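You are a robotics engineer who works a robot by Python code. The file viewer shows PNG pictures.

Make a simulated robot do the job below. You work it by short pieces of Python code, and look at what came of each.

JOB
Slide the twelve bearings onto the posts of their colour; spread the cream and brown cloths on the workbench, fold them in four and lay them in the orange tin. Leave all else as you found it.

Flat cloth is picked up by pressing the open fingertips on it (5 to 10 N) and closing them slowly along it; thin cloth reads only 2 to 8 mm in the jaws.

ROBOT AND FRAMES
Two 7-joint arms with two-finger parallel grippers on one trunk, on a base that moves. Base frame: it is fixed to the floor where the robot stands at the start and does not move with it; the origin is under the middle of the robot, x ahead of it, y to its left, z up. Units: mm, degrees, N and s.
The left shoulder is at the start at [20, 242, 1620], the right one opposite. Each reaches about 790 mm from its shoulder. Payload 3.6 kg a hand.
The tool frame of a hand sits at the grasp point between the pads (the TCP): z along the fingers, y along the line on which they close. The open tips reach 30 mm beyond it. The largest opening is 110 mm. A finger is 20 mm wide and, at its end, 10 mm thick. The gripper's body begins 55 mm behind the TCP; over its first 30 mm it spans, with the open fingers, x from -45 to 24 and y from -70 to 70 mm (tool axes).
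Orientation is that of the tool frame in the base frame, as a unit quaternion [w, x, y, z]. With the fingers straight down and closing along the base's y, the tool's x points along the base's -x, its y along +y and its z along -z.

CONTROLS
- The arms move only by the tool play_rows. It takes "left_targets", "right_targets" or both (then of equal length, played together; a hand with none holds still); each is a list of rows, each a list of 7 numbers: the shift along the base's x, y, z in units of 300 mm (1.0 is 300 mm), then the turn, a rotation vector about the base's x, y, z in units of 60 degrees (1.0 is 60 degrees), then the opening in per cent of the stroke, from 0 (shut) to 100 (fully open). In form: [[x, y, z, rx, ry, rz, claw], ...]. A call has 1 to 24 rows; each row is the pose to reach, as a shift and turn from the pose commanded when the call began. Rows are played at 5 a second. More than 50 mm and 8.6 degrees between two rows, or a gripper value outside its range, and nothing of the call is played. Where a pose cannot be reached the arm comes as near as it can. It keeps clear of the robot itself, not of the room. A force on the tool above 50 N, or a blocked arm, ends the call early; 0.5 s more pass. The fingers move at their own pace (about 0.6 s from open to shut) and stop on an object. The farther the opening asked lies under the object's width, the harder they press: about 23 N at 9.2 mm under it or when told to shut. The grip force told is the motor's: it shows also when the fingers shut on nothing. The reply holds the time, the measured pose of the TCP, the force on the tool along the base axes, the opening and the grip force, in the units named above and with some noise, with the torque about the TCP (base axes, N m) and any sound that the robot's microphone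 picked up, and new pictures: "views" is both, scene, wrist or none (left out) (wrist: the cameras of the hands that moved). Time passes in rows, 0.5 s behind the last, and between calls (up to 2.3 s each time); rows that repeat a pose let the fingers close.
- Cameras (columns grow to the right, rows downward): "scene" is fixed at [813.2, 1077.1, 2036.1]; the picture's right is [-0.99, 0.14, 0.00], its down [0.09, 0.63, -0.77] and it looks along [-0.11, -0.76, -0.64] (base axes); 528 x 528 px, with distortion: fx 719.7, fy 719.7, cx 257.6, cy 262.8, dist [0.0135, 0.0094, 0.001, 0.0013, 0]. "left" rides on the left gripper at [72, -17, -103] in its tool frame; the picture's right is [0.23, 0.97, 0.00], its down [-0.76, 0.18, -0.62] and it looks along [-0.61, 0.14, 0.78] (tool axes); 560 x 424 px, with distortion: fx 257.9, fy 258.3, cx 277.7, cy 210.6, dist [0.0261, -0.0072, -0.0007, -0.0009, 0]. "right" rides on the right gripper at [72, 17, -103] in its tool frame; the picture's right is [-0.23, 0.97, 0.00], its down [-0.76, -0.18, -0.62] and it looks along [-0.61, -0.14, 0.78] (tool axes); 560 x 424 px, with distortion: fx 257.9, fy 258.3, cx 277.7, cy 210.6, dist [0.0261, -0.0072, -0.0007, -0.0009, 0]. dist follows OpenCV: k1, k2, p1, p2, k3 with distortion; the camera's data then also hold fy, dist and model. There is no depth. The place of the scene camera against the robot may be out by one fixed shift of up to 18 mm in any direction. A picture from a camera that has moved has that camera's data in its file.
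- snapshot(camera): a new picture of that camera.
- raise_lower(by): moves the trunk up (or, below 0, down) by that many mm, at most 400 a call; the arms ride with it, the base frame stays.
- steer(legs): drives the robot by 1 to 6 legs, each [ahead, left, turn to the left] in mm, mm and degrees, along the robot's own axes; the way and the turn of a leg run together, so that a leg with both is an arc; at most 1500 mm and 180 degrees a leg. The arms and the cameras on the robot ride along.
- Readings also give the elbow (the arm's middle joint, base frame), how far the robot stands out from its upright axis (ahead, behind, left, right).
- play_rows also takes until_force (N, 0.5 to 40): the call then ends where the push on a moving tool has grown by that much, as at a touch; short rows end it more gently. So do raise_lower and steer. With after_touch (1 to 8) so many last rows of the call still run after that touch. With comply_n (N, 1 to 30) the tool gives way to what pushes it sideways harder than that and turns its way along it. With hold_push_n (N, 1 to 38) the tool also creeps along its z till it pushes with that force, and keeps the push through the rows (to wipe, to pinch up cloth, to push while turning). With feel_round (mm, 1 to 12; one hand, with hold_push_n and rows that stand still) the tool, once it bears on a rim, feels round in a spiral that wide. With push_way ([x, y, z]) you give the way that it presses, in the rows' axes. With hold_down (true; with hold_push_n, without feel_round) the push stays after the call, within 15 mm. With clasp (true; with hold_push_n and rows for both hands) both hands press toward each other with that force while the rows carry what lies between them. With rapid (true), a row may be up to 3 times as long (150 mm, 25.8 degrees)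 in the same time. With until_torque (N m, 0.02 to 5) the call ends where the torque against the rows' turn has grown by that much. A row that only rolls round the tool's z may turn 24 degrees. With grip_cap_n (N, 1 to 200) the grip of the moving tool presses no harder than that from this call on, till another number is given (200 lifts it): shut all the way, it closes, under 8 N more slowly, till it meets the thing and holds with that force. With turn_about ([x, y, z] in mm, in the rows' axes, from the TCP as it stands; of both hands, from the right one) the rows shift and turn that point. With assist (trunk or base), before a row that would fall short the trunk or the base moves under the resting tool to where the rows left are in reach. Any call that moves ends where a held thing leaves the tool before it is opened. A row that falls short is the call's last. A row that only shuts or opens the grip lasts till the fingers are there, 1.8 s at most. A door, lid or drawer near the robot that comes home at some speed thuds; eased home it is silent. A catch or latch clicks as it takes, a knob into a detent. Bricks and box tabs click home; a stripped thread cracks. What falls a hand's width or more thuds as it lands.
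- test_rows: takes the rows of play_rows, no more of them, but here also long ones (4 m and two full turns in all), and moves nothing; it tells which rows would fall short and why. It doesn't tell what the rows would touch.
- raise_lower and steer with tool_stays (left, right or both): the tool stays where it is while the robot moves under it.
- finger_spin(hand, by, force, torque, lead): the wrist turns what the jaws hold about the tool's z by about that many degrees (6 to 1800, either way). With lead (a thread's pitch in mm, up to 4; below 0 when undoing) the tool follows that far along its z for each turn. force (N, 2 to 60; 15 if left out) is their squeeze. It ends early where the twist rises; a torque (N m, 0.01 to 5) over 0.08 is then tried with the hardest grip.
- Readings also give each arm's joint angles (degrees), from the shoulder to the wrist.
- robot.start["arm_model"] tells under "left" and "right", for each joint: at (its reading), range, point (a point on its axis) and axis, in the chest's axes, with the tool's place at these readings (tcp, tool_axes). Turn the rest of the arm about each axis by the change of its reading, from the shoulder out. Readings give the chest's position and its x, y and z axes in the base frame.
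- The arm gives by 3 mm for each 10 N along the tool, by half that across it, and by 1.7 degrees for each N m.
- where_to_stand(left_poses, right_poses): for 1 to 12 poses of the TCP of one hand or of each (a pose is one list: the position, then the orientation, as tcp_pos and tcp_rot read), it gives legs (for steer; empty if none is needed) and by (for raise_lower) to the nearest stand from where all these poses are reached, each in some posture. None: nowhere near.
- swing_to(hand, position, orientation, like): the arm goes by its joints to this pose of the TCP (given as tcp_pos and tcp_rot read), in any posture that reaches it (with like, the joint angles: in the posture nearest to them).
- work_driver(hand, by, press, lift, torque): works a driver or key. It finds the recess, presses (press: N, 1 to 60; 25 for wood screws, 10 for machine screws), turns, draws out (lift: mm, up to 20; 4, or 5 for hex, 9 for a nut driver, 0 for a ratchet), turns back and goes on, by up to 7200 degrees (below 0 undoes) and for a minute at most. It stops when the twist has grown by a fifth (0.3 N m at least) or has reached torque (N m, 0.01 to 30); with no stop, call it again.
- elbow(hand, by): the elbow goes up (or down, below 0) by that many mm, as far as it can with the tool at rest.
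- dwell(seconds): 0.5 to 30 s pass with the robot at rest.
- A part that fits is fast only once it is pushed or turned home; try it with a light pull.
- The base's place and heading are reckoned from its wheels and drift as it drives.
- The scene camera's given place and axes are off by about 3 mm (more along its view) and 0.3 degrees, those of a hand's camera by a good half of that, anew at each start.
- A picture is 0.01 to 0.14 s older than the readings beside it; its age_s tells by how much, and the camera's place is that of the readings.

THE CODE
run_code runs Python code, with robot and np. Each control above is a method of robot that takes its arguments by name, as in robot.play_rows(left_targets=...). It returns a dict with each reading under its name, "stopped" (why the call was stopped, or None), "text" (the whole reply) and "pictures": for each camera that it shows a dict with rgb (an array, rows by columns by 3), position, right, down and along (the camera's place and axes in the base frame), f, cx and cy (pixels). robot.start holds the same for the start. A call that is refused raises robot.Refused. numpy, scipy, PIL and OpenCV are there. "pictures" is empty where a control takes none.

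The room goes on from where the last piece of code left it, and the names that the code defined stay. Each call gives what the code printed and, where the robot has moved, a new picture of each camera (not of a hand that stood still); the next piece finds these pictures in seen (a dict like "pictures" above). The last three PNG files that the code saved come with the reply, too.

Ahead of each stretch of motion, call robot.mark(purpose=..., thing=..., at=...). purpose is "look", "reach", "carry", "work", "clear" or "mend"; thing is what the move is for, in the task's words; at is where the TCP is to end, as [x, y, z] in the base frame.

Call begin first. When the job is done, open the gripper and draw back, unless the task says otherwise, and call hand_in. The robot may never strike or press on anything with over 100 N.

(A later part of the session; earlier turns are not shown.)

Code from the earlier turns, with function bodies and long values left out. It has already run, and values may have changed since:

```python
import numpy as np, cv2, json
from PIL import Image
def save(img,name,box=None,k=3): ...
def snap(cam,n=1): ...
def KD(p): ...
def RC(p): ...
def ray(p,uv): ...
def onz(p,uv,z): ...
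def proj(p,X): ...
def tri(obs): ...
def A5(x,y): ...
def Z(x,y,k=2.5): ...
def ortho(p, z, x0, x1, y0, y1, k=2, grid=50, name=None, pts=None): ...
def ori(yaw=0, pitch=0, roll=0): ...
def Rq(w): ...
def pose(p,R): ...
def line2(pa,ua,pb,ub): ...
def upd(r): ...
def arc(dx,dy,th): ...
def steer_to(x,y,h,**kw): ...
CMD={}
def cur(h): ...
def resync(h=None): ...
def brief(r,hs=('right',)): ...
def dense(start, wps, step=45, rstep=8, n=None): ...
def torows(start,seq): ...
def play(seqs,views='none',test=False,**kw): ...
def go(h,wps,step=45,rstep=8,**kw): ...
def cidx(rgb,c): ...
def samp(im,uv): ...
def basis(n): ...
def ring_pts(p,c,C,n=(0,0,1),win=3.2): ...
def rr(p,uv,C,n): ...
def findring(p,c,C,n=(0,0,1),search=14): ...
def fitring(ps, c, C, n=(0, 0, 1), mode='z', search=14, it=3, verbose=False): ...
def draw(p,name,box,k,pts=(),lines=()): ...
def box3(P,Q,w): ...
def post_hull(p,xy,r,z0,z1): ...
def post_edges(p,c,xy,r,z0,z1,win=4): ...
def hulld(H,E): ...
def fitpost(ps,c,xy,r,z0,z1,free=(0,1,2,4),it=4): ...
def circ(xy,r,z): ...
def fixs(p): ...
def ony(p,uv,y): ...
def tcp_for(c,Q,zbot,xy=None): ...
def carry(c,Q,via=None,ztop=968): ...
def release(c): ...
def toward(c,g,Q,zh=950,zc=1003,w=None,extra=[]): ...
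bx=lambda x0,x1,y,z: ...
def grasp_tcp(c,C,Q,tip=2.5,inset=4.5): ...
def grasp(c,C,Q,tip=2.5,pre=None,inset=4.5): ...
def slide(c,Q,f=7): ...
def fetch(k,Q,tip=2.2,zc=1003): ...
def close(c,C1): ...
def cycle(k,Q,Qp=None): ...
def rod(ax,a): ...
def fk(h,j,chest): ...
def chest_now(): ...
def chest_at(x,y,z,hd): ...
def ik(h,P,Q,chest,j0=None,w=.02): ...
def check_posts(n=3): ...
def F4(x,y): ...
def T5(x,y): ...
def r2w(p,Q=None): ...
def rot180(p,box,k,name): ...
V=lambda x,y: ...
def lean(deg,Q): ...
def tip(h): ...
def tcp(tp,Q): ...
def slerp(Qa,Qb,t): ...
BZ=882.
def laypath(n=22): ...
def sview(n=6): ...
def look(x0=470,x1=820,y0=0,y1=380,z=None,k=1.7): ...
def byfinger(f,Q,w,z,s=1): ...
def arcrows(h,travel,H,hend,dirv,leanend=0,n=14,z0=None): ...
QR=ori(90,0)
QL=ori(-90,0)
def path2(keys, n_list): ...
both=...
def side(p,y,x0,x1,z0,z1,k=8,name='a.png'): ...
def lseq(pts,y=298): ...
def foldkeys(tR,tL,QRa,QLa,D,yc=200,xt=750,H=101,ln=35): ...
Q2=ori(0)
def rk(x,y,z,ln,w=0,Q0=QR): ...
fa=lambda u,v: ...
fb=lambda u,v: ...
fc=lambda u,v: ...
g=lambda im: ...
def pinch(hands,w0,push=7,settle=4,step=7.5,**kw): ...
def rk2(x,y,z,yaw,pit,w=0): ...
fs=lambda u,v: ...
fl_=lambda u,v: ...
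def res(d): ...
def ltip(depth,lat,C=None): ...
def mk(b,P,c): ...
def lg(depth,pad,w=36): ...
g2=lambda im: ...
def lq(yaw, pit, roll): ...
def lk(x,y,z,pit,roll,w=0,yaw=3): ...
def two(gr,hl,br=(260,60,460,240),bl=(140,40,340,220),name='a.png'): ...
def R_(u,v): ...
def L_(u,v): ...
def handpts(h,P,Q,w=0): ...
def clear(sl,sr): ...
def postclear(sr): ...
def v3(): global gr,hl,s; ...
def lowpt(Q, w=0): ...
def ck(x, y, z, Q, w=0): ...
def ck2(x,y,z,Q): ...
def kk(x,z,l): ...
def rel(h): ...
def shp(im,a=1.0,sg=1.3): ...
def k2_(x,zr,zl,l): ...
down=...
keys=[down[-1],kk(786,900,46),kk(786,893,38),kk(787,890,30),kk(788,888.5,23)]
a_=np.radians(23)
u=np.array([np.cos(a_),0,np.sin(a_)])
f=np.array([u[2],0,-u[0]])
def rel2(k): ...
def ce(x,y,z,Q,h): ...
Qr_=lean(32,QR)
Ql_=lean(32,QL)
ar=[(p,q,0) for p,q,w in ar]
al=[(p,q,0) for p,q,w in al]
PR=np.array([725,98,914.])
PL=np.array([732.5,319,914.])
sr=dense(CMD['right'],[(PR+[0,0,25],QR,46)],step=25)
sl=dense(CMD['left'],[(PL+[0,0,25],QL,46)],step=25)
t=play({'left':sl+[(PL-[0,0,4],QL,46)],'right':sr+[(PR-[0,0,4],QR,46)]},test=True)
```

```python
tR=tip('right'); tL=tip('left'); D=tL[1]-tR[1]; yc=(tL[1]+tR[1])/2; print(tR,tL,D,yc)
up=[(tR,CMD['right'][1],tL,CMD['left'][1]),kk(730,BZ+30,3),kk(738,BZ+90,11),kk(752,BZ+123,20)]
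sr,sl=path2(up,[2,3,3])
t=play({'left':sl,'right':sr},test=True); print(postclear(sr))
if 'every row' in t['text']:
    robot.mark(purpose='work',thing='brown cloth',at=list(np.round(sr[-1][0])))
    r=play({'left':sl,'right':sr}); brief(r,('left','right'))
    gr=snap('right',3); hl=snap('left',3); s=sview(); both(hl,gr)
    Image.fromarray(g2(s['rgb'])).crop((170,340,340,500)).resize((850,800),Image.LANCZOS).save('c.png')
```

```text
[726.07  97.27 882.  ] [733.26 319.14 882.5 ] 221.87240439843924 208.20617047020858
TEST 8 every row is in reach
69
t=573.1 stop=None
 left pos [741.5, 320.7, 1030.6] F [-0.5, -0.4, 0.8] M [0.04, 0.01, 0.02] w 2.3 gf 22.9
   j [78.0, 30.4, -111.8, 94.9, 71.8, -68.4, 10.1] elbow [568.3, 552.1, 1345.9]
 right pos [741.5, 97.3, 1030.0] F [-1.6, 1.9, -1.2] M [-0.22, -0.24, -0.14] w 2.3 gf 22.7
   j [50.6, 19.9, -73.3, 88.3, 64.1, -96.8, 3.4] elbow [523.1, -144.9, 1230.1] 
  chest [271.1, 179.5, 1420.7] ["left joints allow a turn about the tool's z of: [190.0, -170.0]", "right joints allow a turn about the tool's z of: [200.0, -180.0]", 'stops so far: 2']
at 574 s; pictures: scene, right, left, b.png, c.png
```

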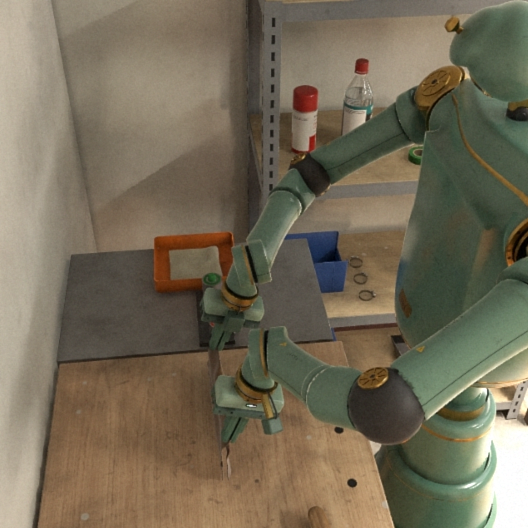

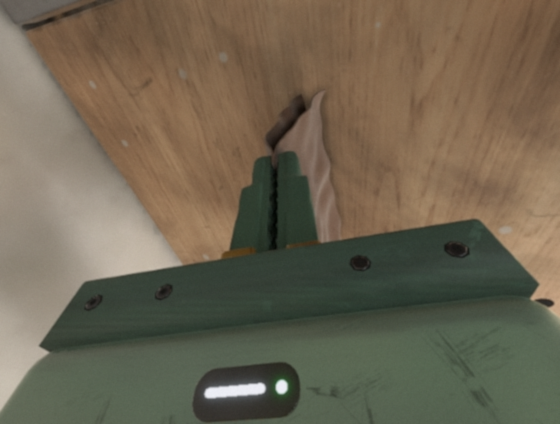

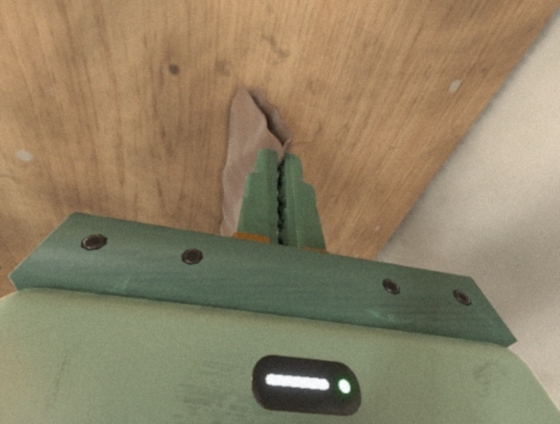

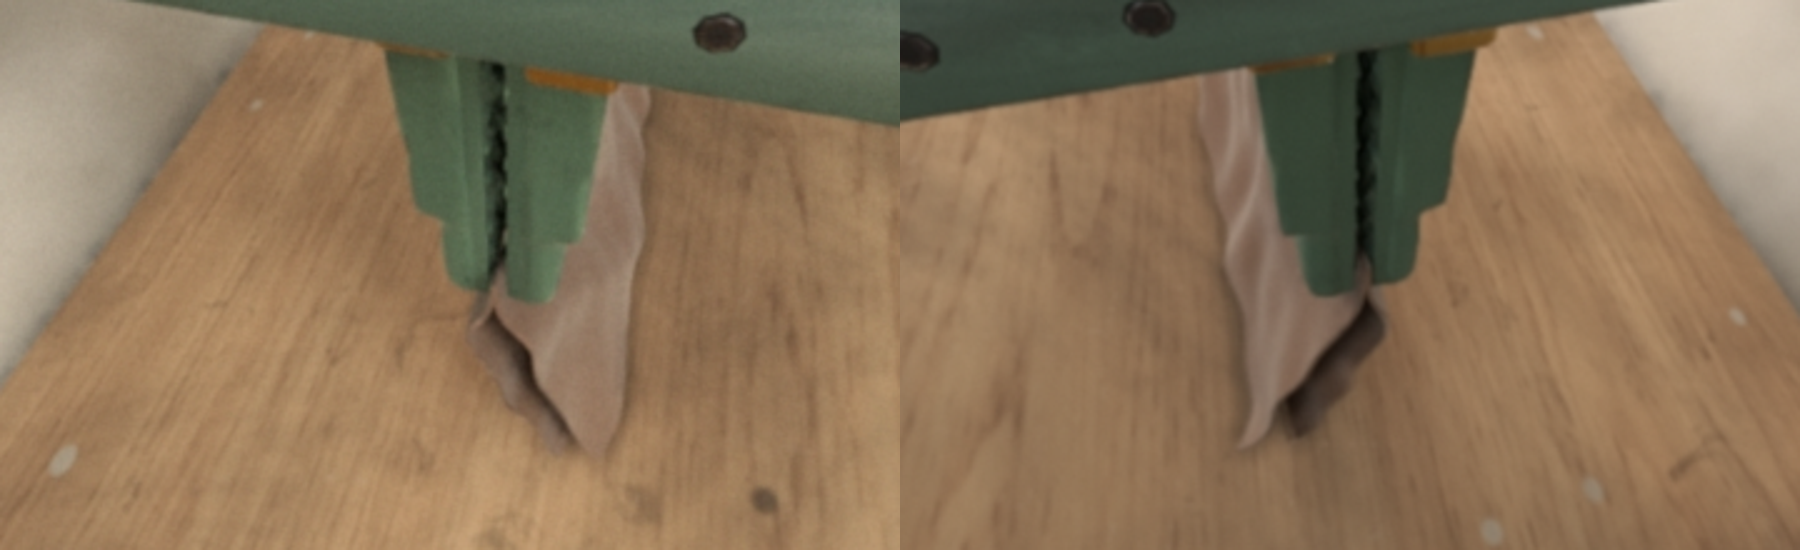

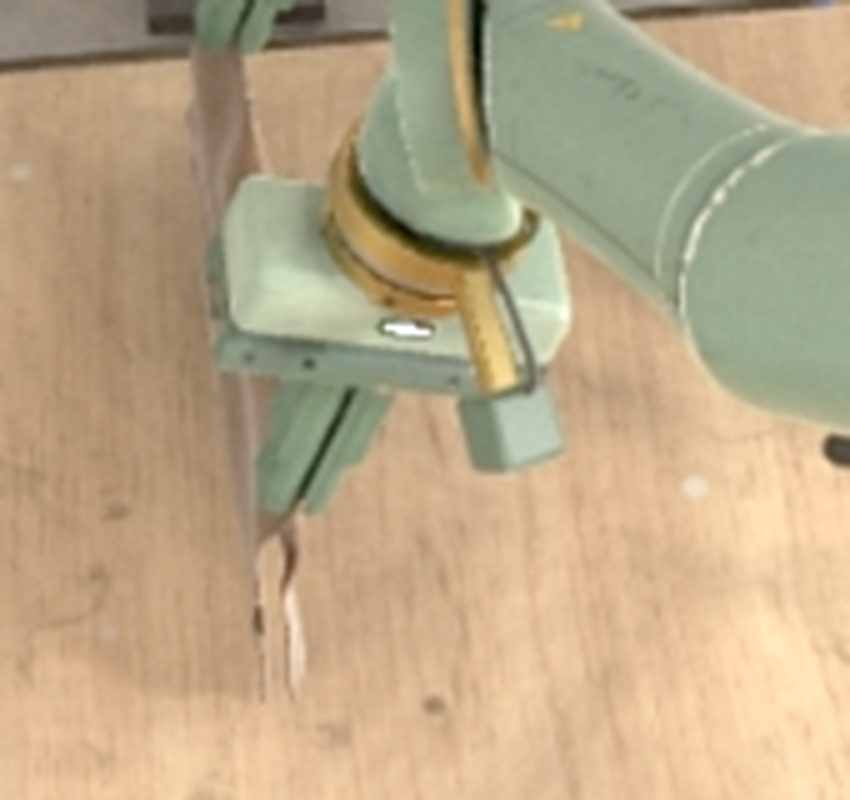

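```python
down=[up[-1],kk(747,BZ+107,18),kk(726,BZ+101,18),kk(703,BZ+90,22),kk(676,BZ+64,30),kk(652,BZ+34,35),kk(634,BZ+10,35)]
sr,sl=path2(down,[1,2,2,2,2,2])
t=play({'left':sl,'right':sr},test=True)
if 'every row' in t['text']:
    robot.mark(purpose='work',thing='brown cloth',at=list(np.round(sr[-1][0])))
    r=play({'left':sl,'right':sr}); brief(r,('left','right'))
    s,hl,gr=look(560,820,40,380,k=1.7); both(hl,gr)
```

```text
TEST 11 every row is in reach
t=577.2 stop=None
 left pos [616.4, 320.5, 913.7] F [-0.6, 0.0, 1.2] M [0.0, 0.07, 0.02] w 2.3 gf 22.6
   j [54.3, 30.7, -118.4, 102.4, 25.7, -79.5, 45.7] elbow [511.9, 556.1, 1240.1]
 right pos [616.3, 96.9, 913.9] F [-1.0, 2.1, -0.6] M [-0.22, -0.15, -0.19] w 2.3 gf 22.6
   j [30.8, 24.3, -86.8, 96.6, 21.4, -85.8, 22.8] elbow [435.0, -165.9, 1162.9] 
  chest [271.1, 179.5, 1419.4] ["left joints allow a turn about the tool's z of: [240.0, -220.0]", "right joints allow a turn about the tool's z of: [180.0, -240.0]", 'stops so far: 2']
at 577 s; pictures: scene, right, left, a.png, b.png
```

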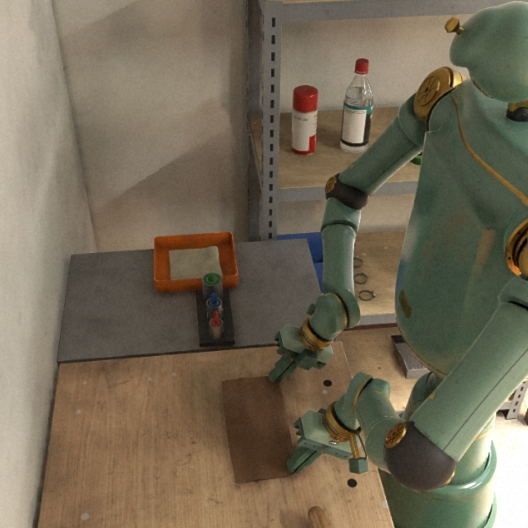

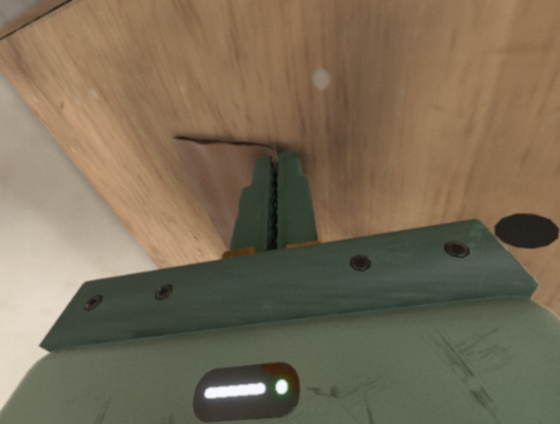

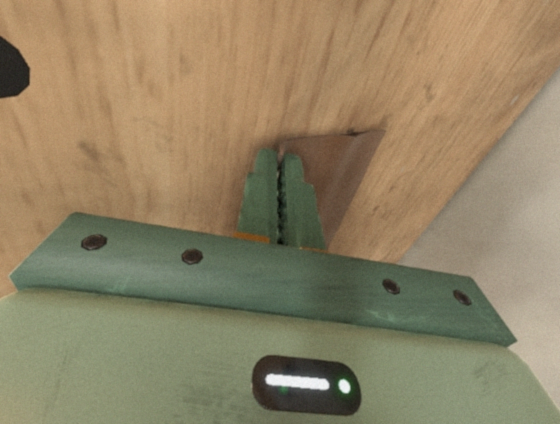

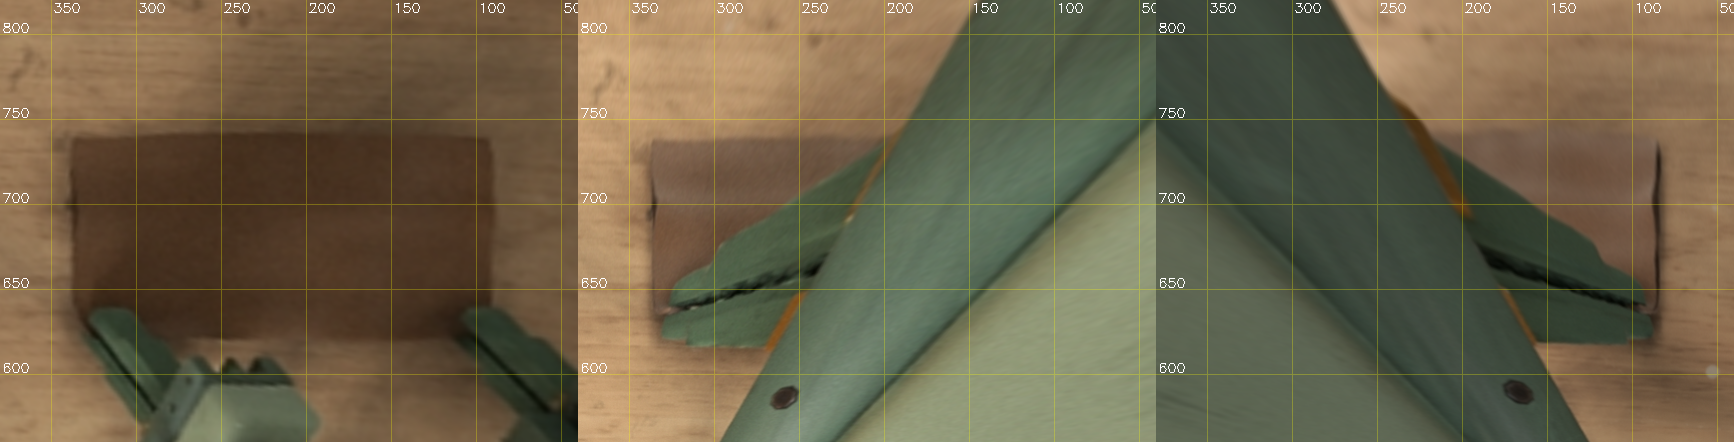

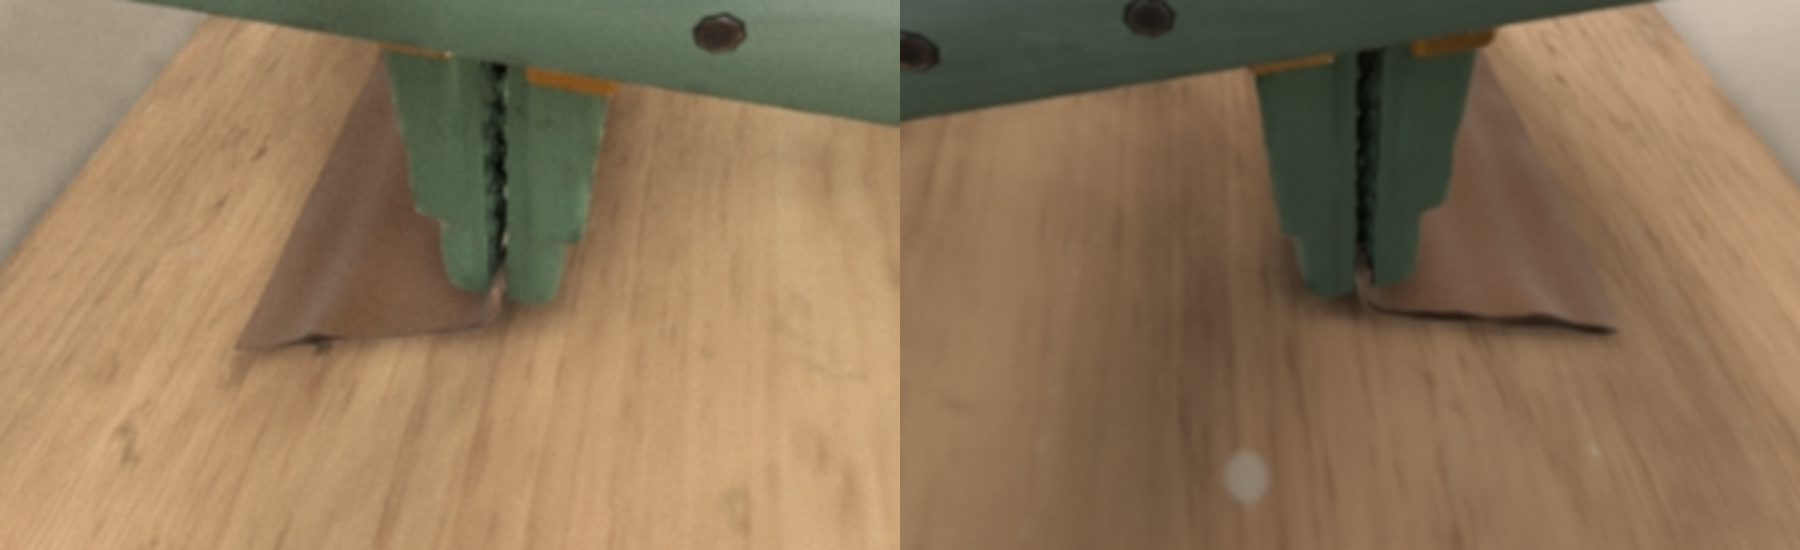

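```python
u=np.array([np.cos(np.radians(35)),0,np.sin(np.radians(35))]); f=np.array([u[2],0,-u[0]])
sl=rel('left'); sr=rel('right')
sl+=dense(sl[-1],[(sl[-1][0]+[0,25,45],None,30),((660,470,1050),lean(20,ori(-80,10)),80)],step=40)
sr+=dense(sr[-1],[(sr[-1][0]+[5,0,40],None,30),((640,145,1000),slerp(sr[-1][1],Q2,.55),65),((680,208,985),Q2,96)],step=45,rstep=8.3)
print(len(sl),len(sr),clear(sl,sr),postclear(sr)); t=play({'left':sl,'right':sr},test=True)
if 'every row' in t['text'] and clear(sl,sr).min()>30:
    robot.mark(purpose='clear',thing='brown cloth',at=[680,208,985])
    r=play({'left':sl,'right':sr}); brief(r,('left','right'))
    s,hl,gr=look(570,790,50,370,z=886,k=1.8)
```

```text
10 18 [128. 128. 128. 128. 140. 137. 152. 168. 184. 203. 192. 185. 178. 173. 170. 169. 164. 158.] 153
TEST 18 every row is in reach
t=582.1 stop=None
 left pos [660.1, 471.1, 1047.4] F [-0.3, 0.0, 0.8] M [0.01, 0.01, 0.02] w 80.3 gf 0.1
   j [85.4, 65.2, -124.1, 116.3, 58.4, -44.6, 3.0] elbow [446.9, 691.9, 1387.9]
 right pos [678.9, 208.1, 982.0] F [-0.6, 1.1, -0.6] M [-0.15, -0.08, -0.05] w 96.3 gf 0.1
   j [31.6, -11.3, -41.9, 66.0, 52.7, -118.0, 82.3] elbow [460.9, 16.2, 1171.1] 
  chest [271.0, 179.9, 1419.5] ["left joints allow a turn about the tool's z of: [190.0, -180.0]", "right joints allow a turn about the tool's z of: [0.0, -260.0]", 'stops so far: 2']
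at 582 s; pictures: scene, right, left, a.png
```

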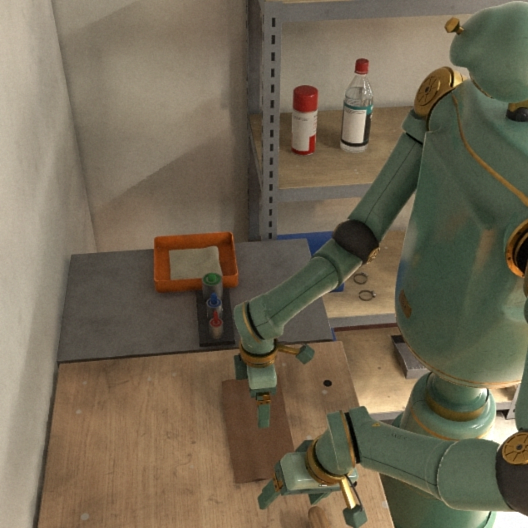

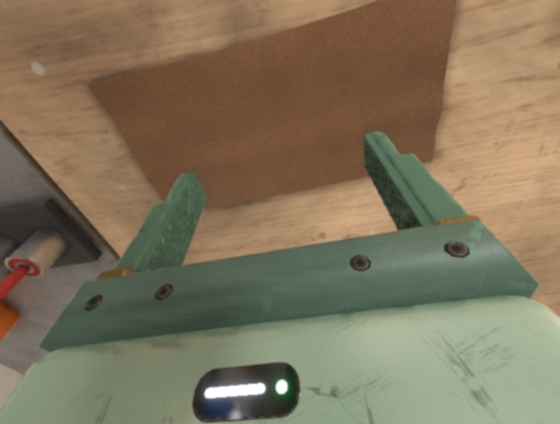

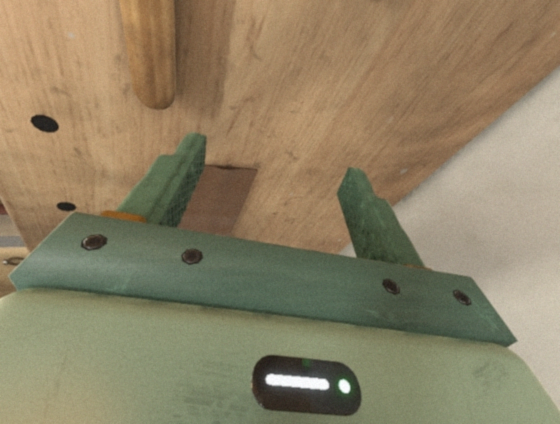

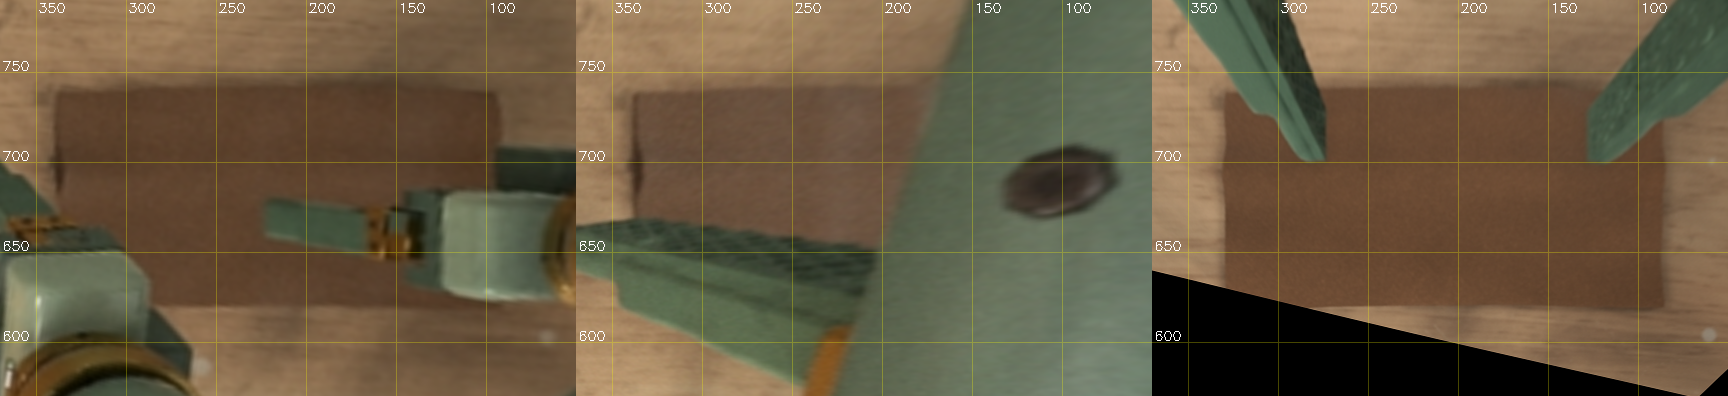

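```python
PR=np.array([682,208,915.])
robot.mark(purpose='reach',thing='brown cloth',at=list(PR))
r=go('right',[(PR+[0,0,26],Q2,96),(PR+[0,0,9],Q2,96),(PR,Q2,96)],step=25)
r=play({'right':[(PR,Q2,96)]*4+[(PR,Q2,w) for w in (88,80,72,64,56,48)]},hold_push_n=9,grip_cap_n=200); CMD['right'][2]=48; brief(r)
s,hl,gr=look(570,790,50,370,z=886,k=1.8)
Image.fromarray(g(gr['rgb'])).crop((20,0,500,280)).resize((1440,840),Image.LANCZOS).rotate(180).save('b.png')
Image.fromarray(g2(shp(s['rgb']))).crop((210,365,320,485)).resize((880,960),Image.LANCZOS).save('c.png')
```

```text
t=586.9 stop=None
 right pos [682.2, 208.6, 911.6] F [-0.4, 0.5, 7.6] M [-0.2, -0.13, -0.03] w 48.4 gf 0.8
   j [34.9, -13.1, -46.7, 46.4, 45.4, -95.1, 70.9] elbow [472.0, 27.0, 1181.9] 
  chest [270.3, 179.8, 1419.7] ["right joints allow a turn about the tool's z of: [0.0, -250.0]", 'stops so far: 2']
at 587 s; pictures: scene, right, a.png, b.png, c.png
```

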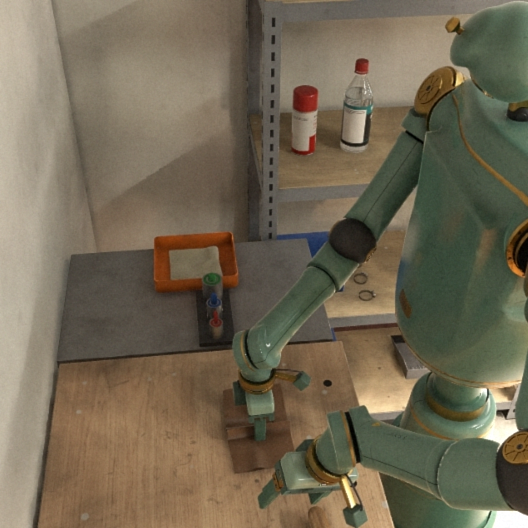

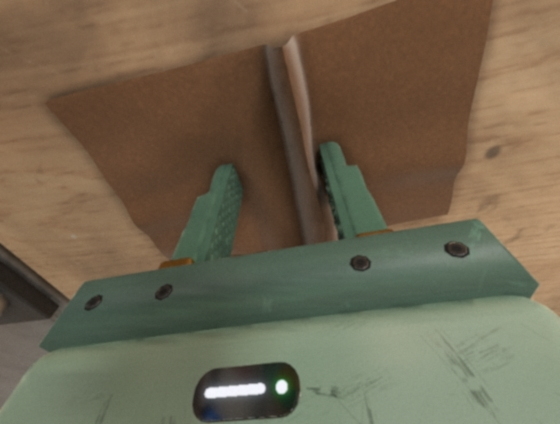

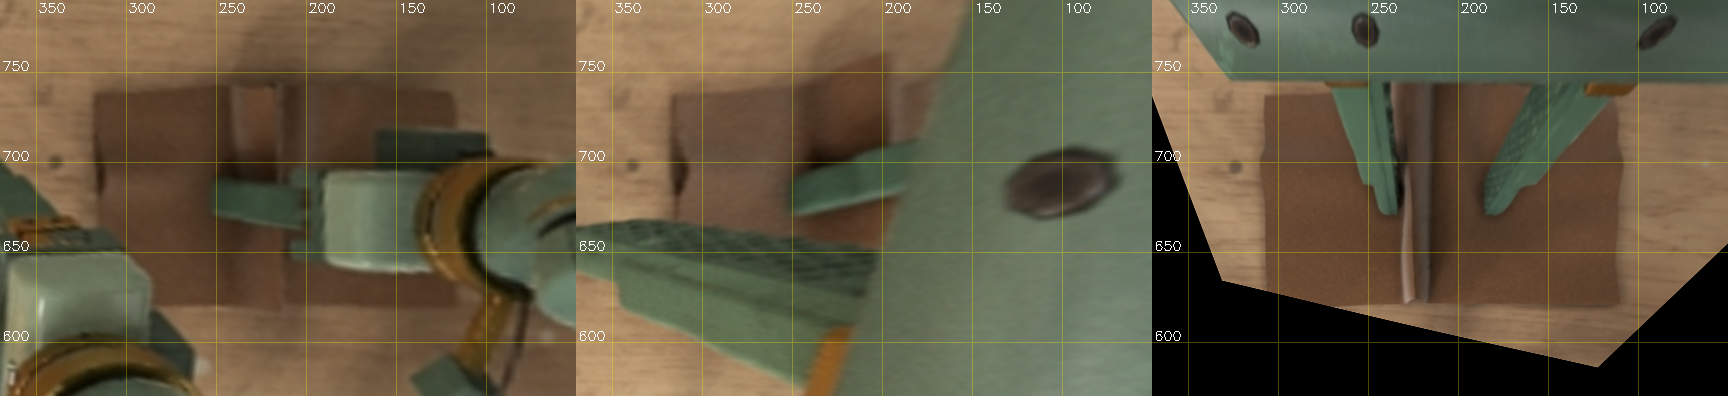

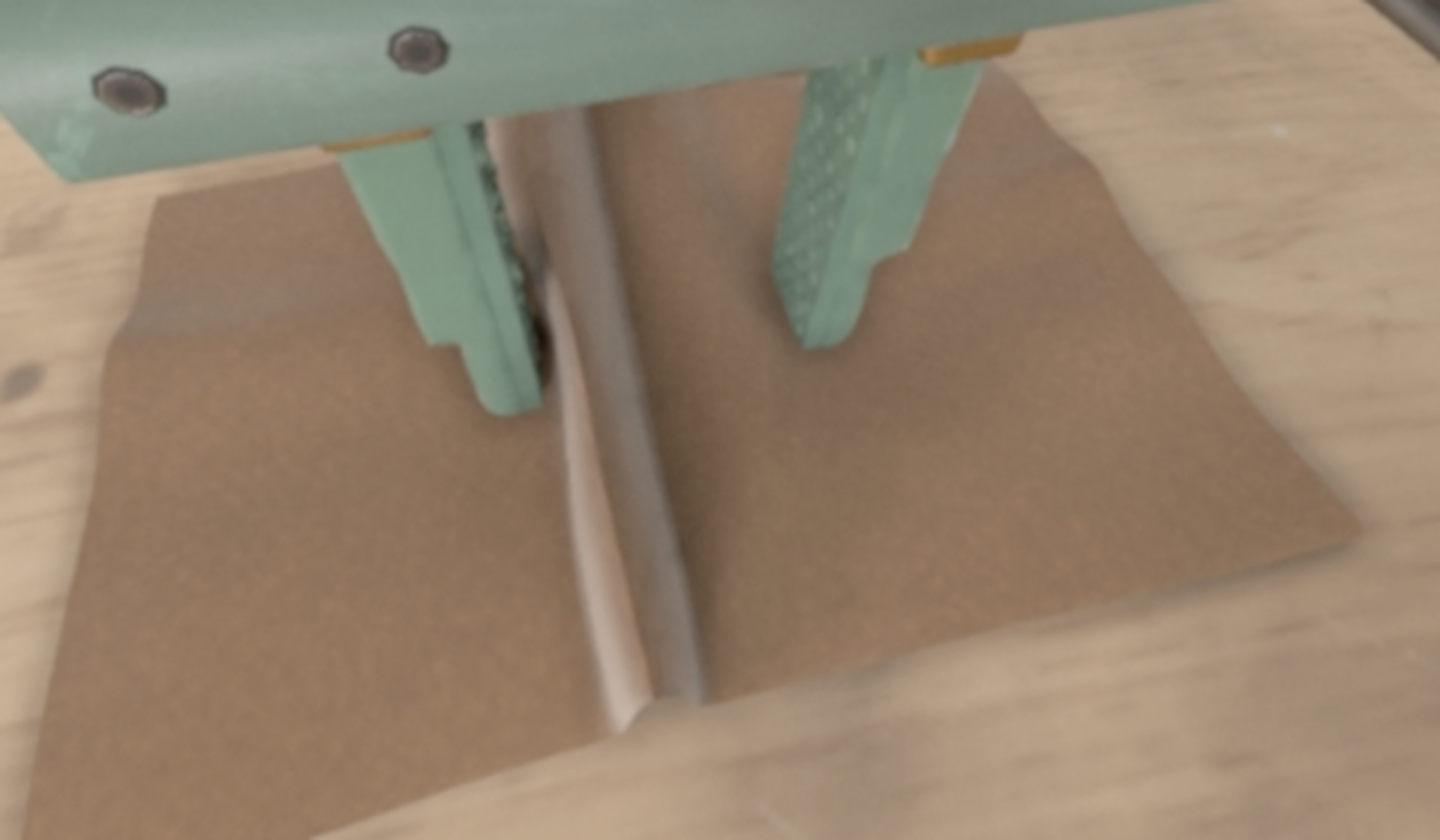

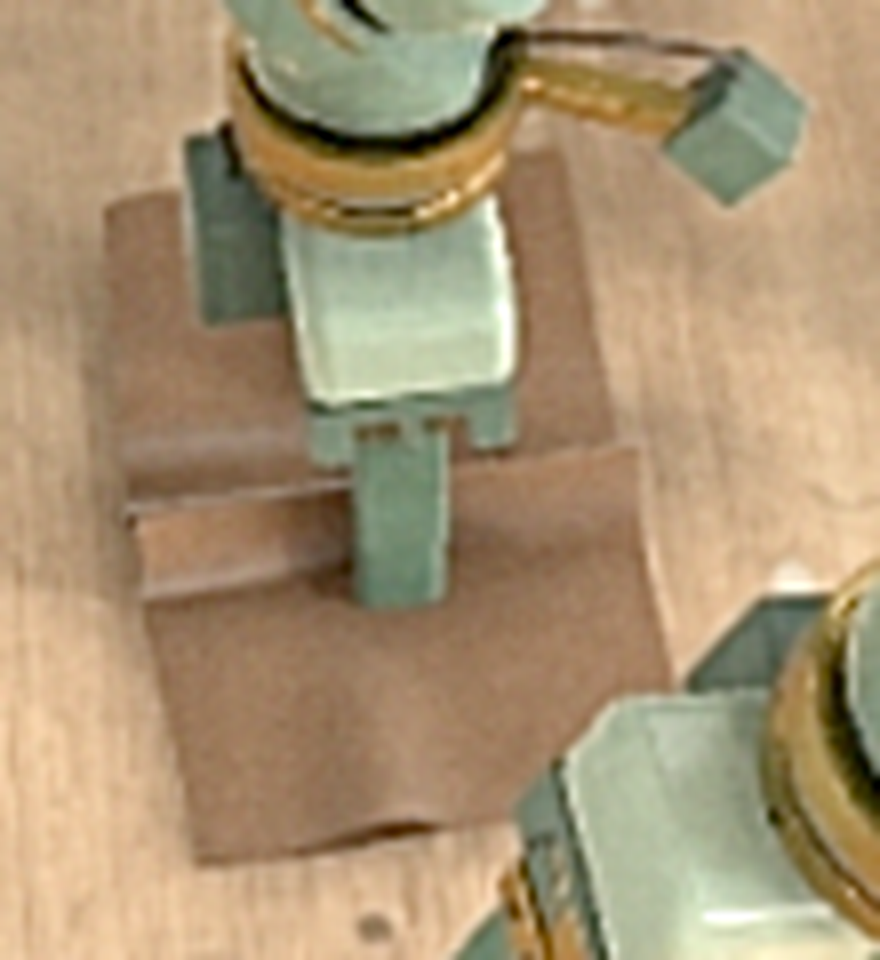

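```python
P,Q,_=CMD['right']
r=play({'right':[(P,Q,w) for w in (41,34,27,20)]},hold_push_n=9); CMD['right'][2]=20; brief(r)
s,hl,gr=look(570,790,50,370,z=886,k=1.8)
Image.fromarray(g(gr['rgb'])).crop((20,0,500,280)).resize((1440,840),Image.LANCZOS).rotate(180).save('b.png')
Image.fromarray(g2(shp(s['rgb']))).crop((210,365,320,485)).resize((880,960),Image.LANCZOS).save('c.png')
```

```text
t=588.7 stop=None
 right pos [682.2, 208.3, 911.6] F [-0.7, 0.1, 10.1] M [-0.22, -0.15, -0.04] w 20.3 gf 0.7
   j [34.9, -13.1, -46.6, 46.2, 45.4, -95.0, 70.6] elbow [472.0, 27.0, 1181.9] 
  chest [270.0, 179.6, 1419.8] ["right joints allow a turn about the tool's z of: [0.0, -250.0]", 'stops so far: 2']
at 589 s; pictures: scene, right, a.png, b.png, c.png
```

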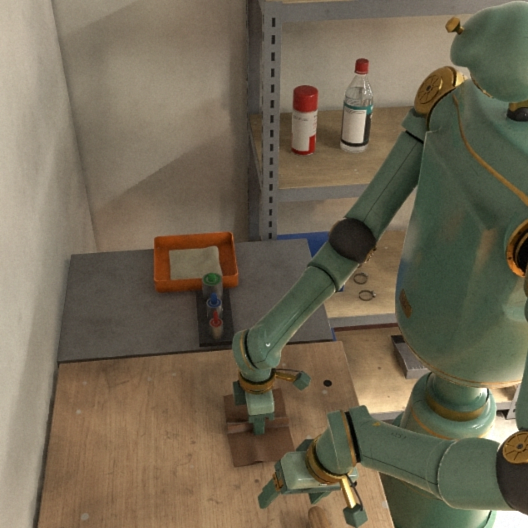

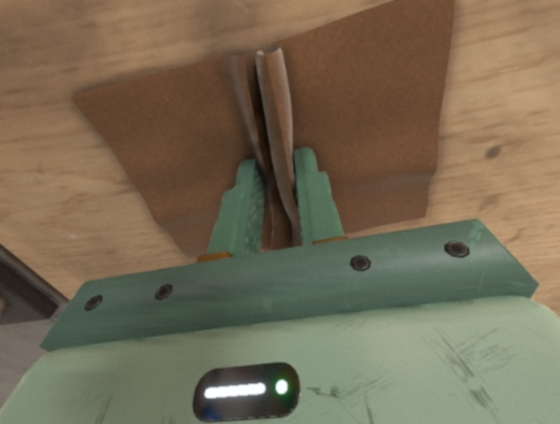

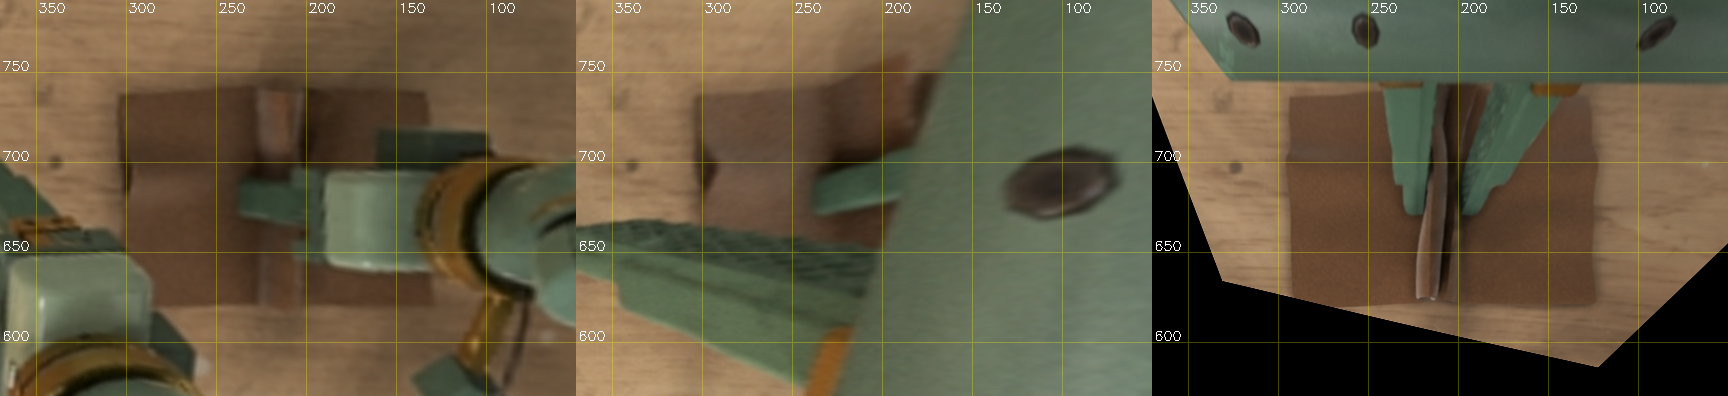

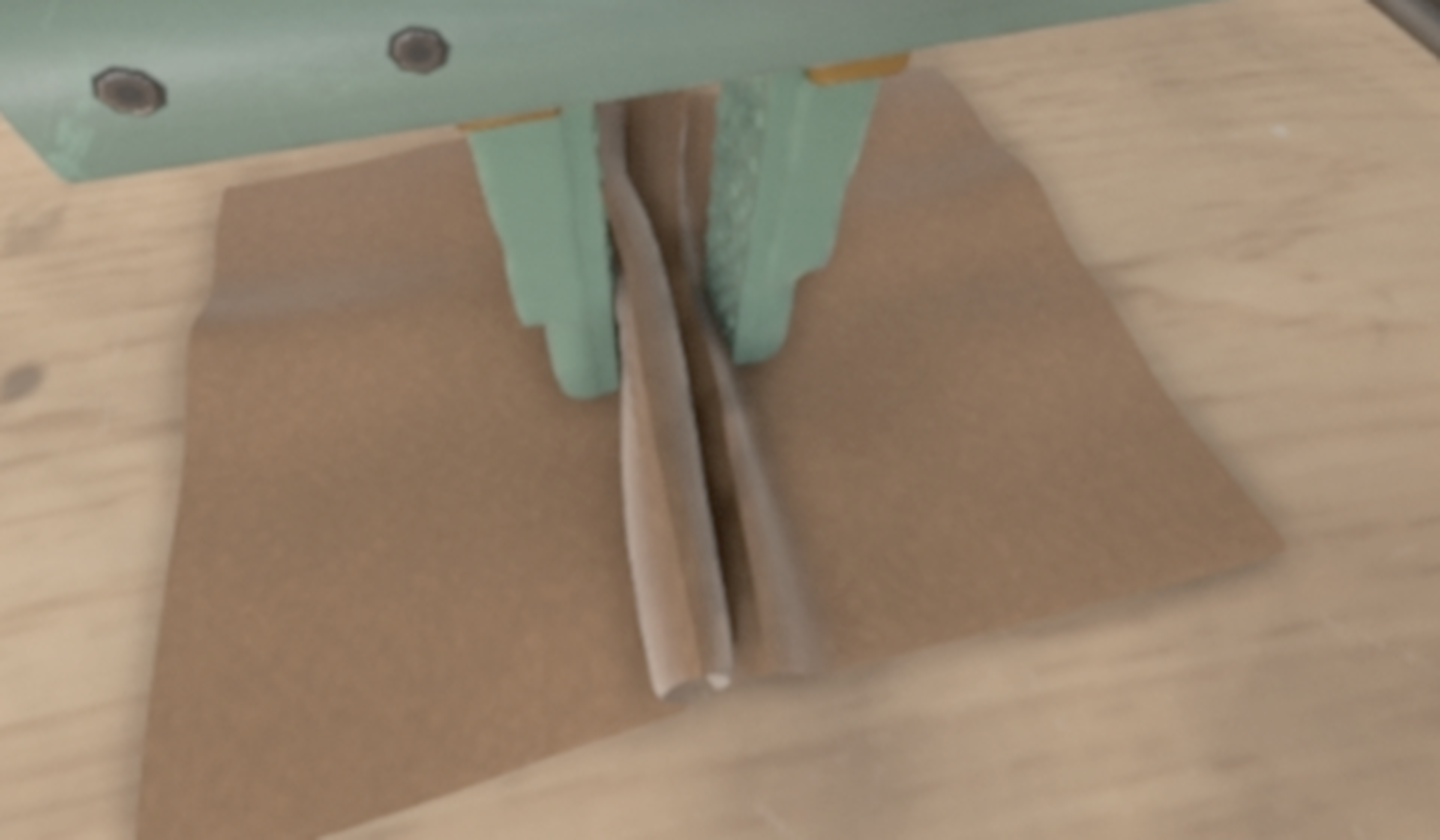

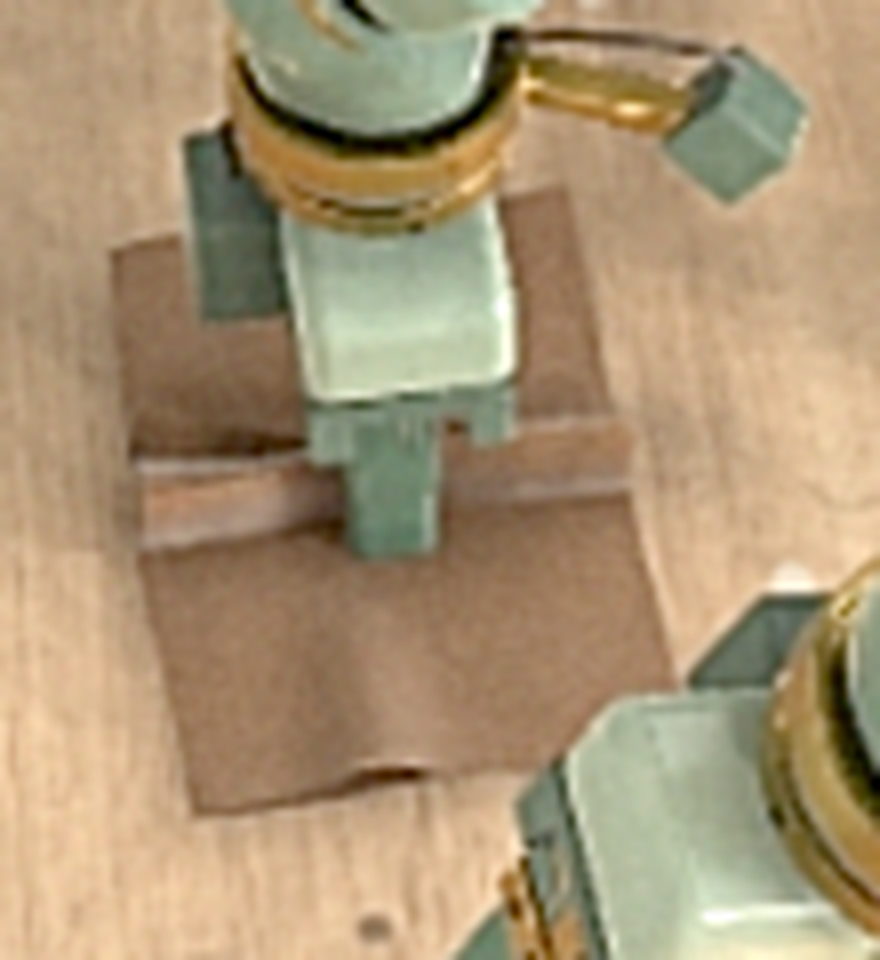

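```python
P,Q,_=CMD['right']
r=play({'right':[(P,Q,w) for w in (14,0,0)]},hold_push_n=7); CMD['right'][2]=0; brief(r)
s,hl,gr=look(570,790,50,370,z=886,k=1.8)
Image.fromarray(g(gr['rgb'])).crop((20,0,500,280)).resize((1440,840),Image.LANCZOS).rotate(180).save('b.png')
```

```text
t=594.6 stop=None
 right pos [682.0, 208.7, 911.7] F [0.1, 0.8, 4.9] M [-0.14, -0.09, -0.04] w 7.0 gf 4.3
   j [34.5, -12.9, -46.7, 47.0, 45.0, -95.2, 70.9] elbow [471.1, 26.1, 1180.9] 
  chest [270.5, 179.8, 1419.7] ["right joints allow a turn about the tool's z of: [0.0, -250.0]", 'stops so far: 2']
at 595 s; pictures: scene, right, a.png, b.png
```

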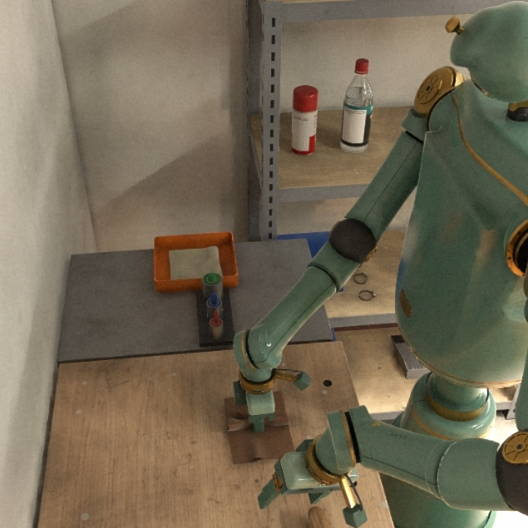

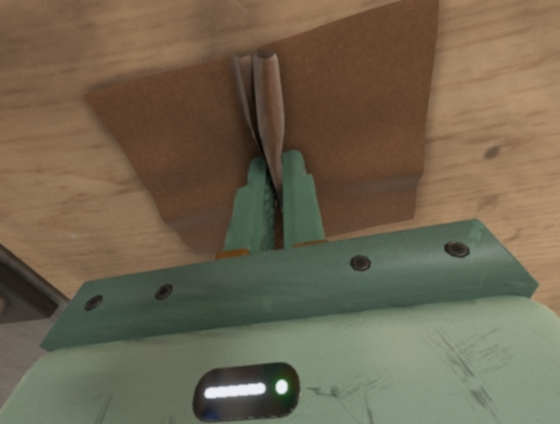

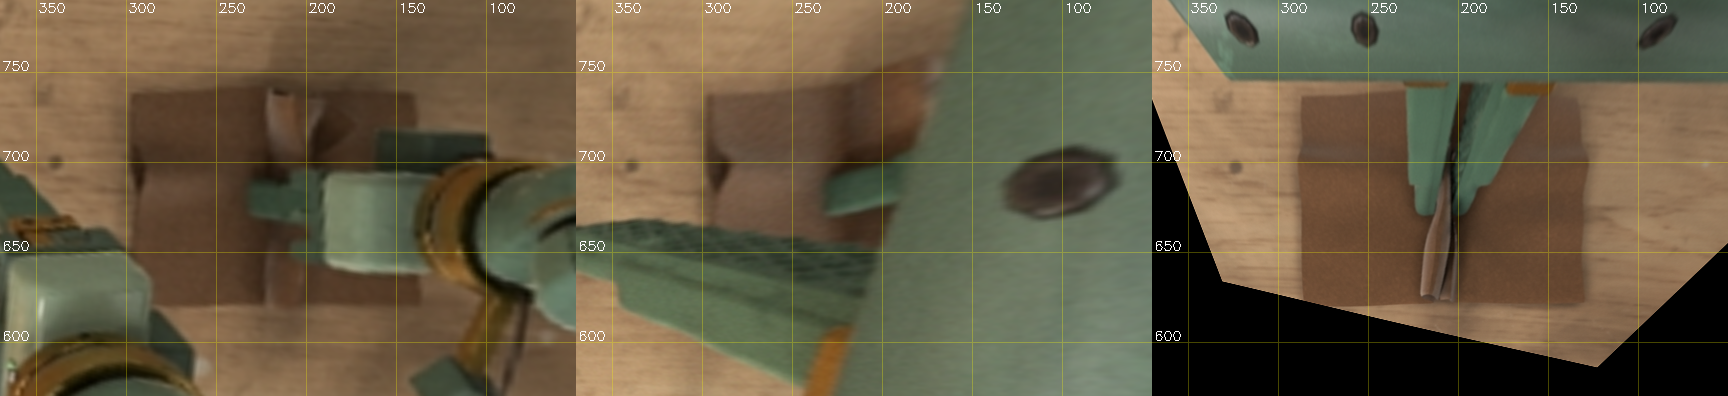

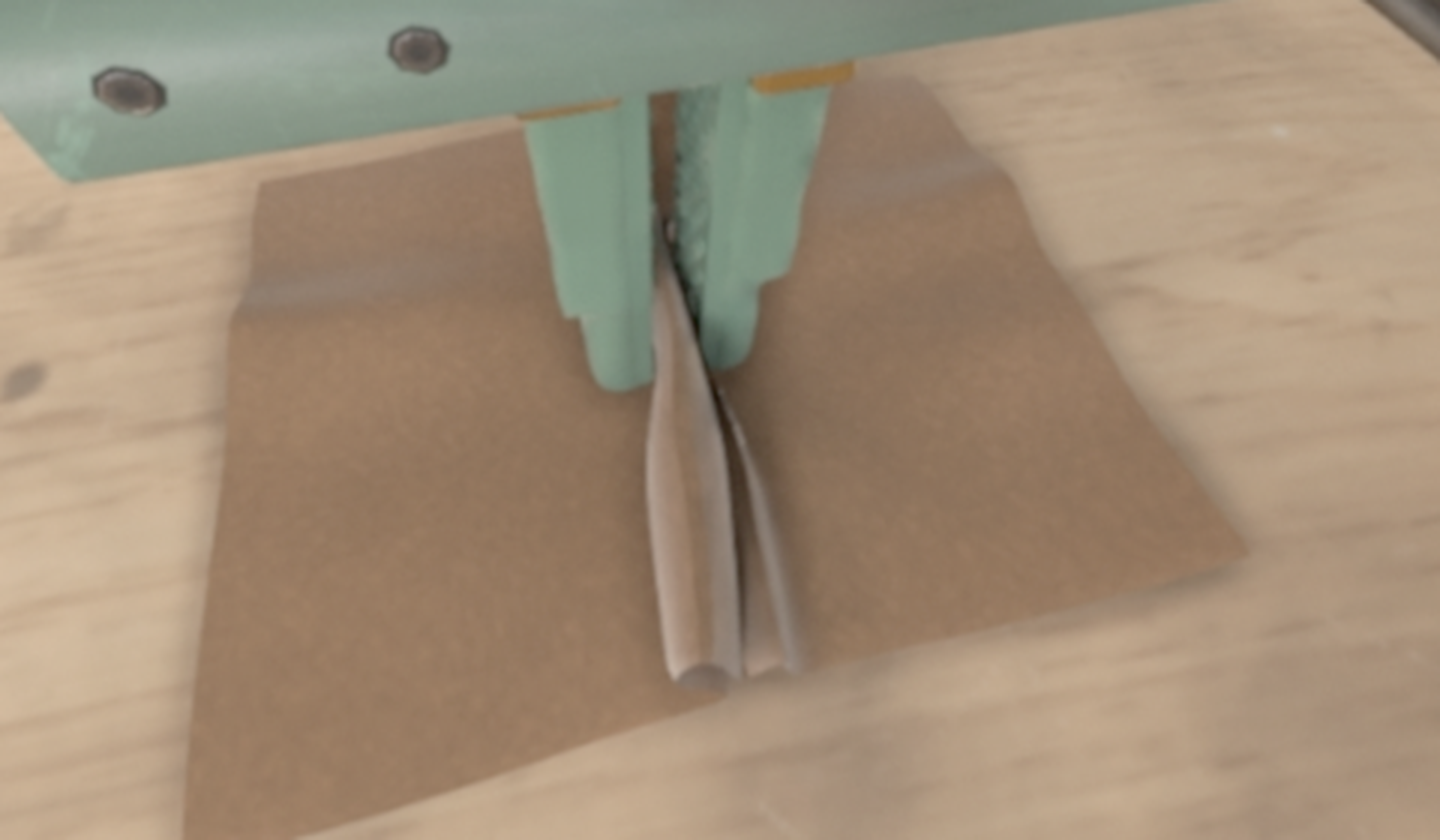

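```python
P,Q,_=CMD['right']
r=play({'right':[(P,Q,14),(P,Q,0),(P,Q,0)]}); brief(r)
gr=snap('right',4)
Image.fromarray(g(gr['rgb'])).crop((20,0,500,280)).resize((1200,700),Image.LANCZOS).rotate(180).save('b.png')
```

```text
t=600.7 stop=None
 right pos [682.4, 208.8, 912.0] F [-1.0, 0.8, 0.6] M [-0.13, -0.11, -0.04] w 7.0 gf 6.3
   j [34.7, -13.1, -46.6, 46.7, 45.1, -95.4, 70.9] elbow [471.0, 27.0, 1182.0] 
  chest [270.8, 179.8, 1419.7] ["right joints allow a turn about the tool's z of: [0.0, -250.0]", 'stops so far: 2']
at 601 s; pictures: scene, b.png
```

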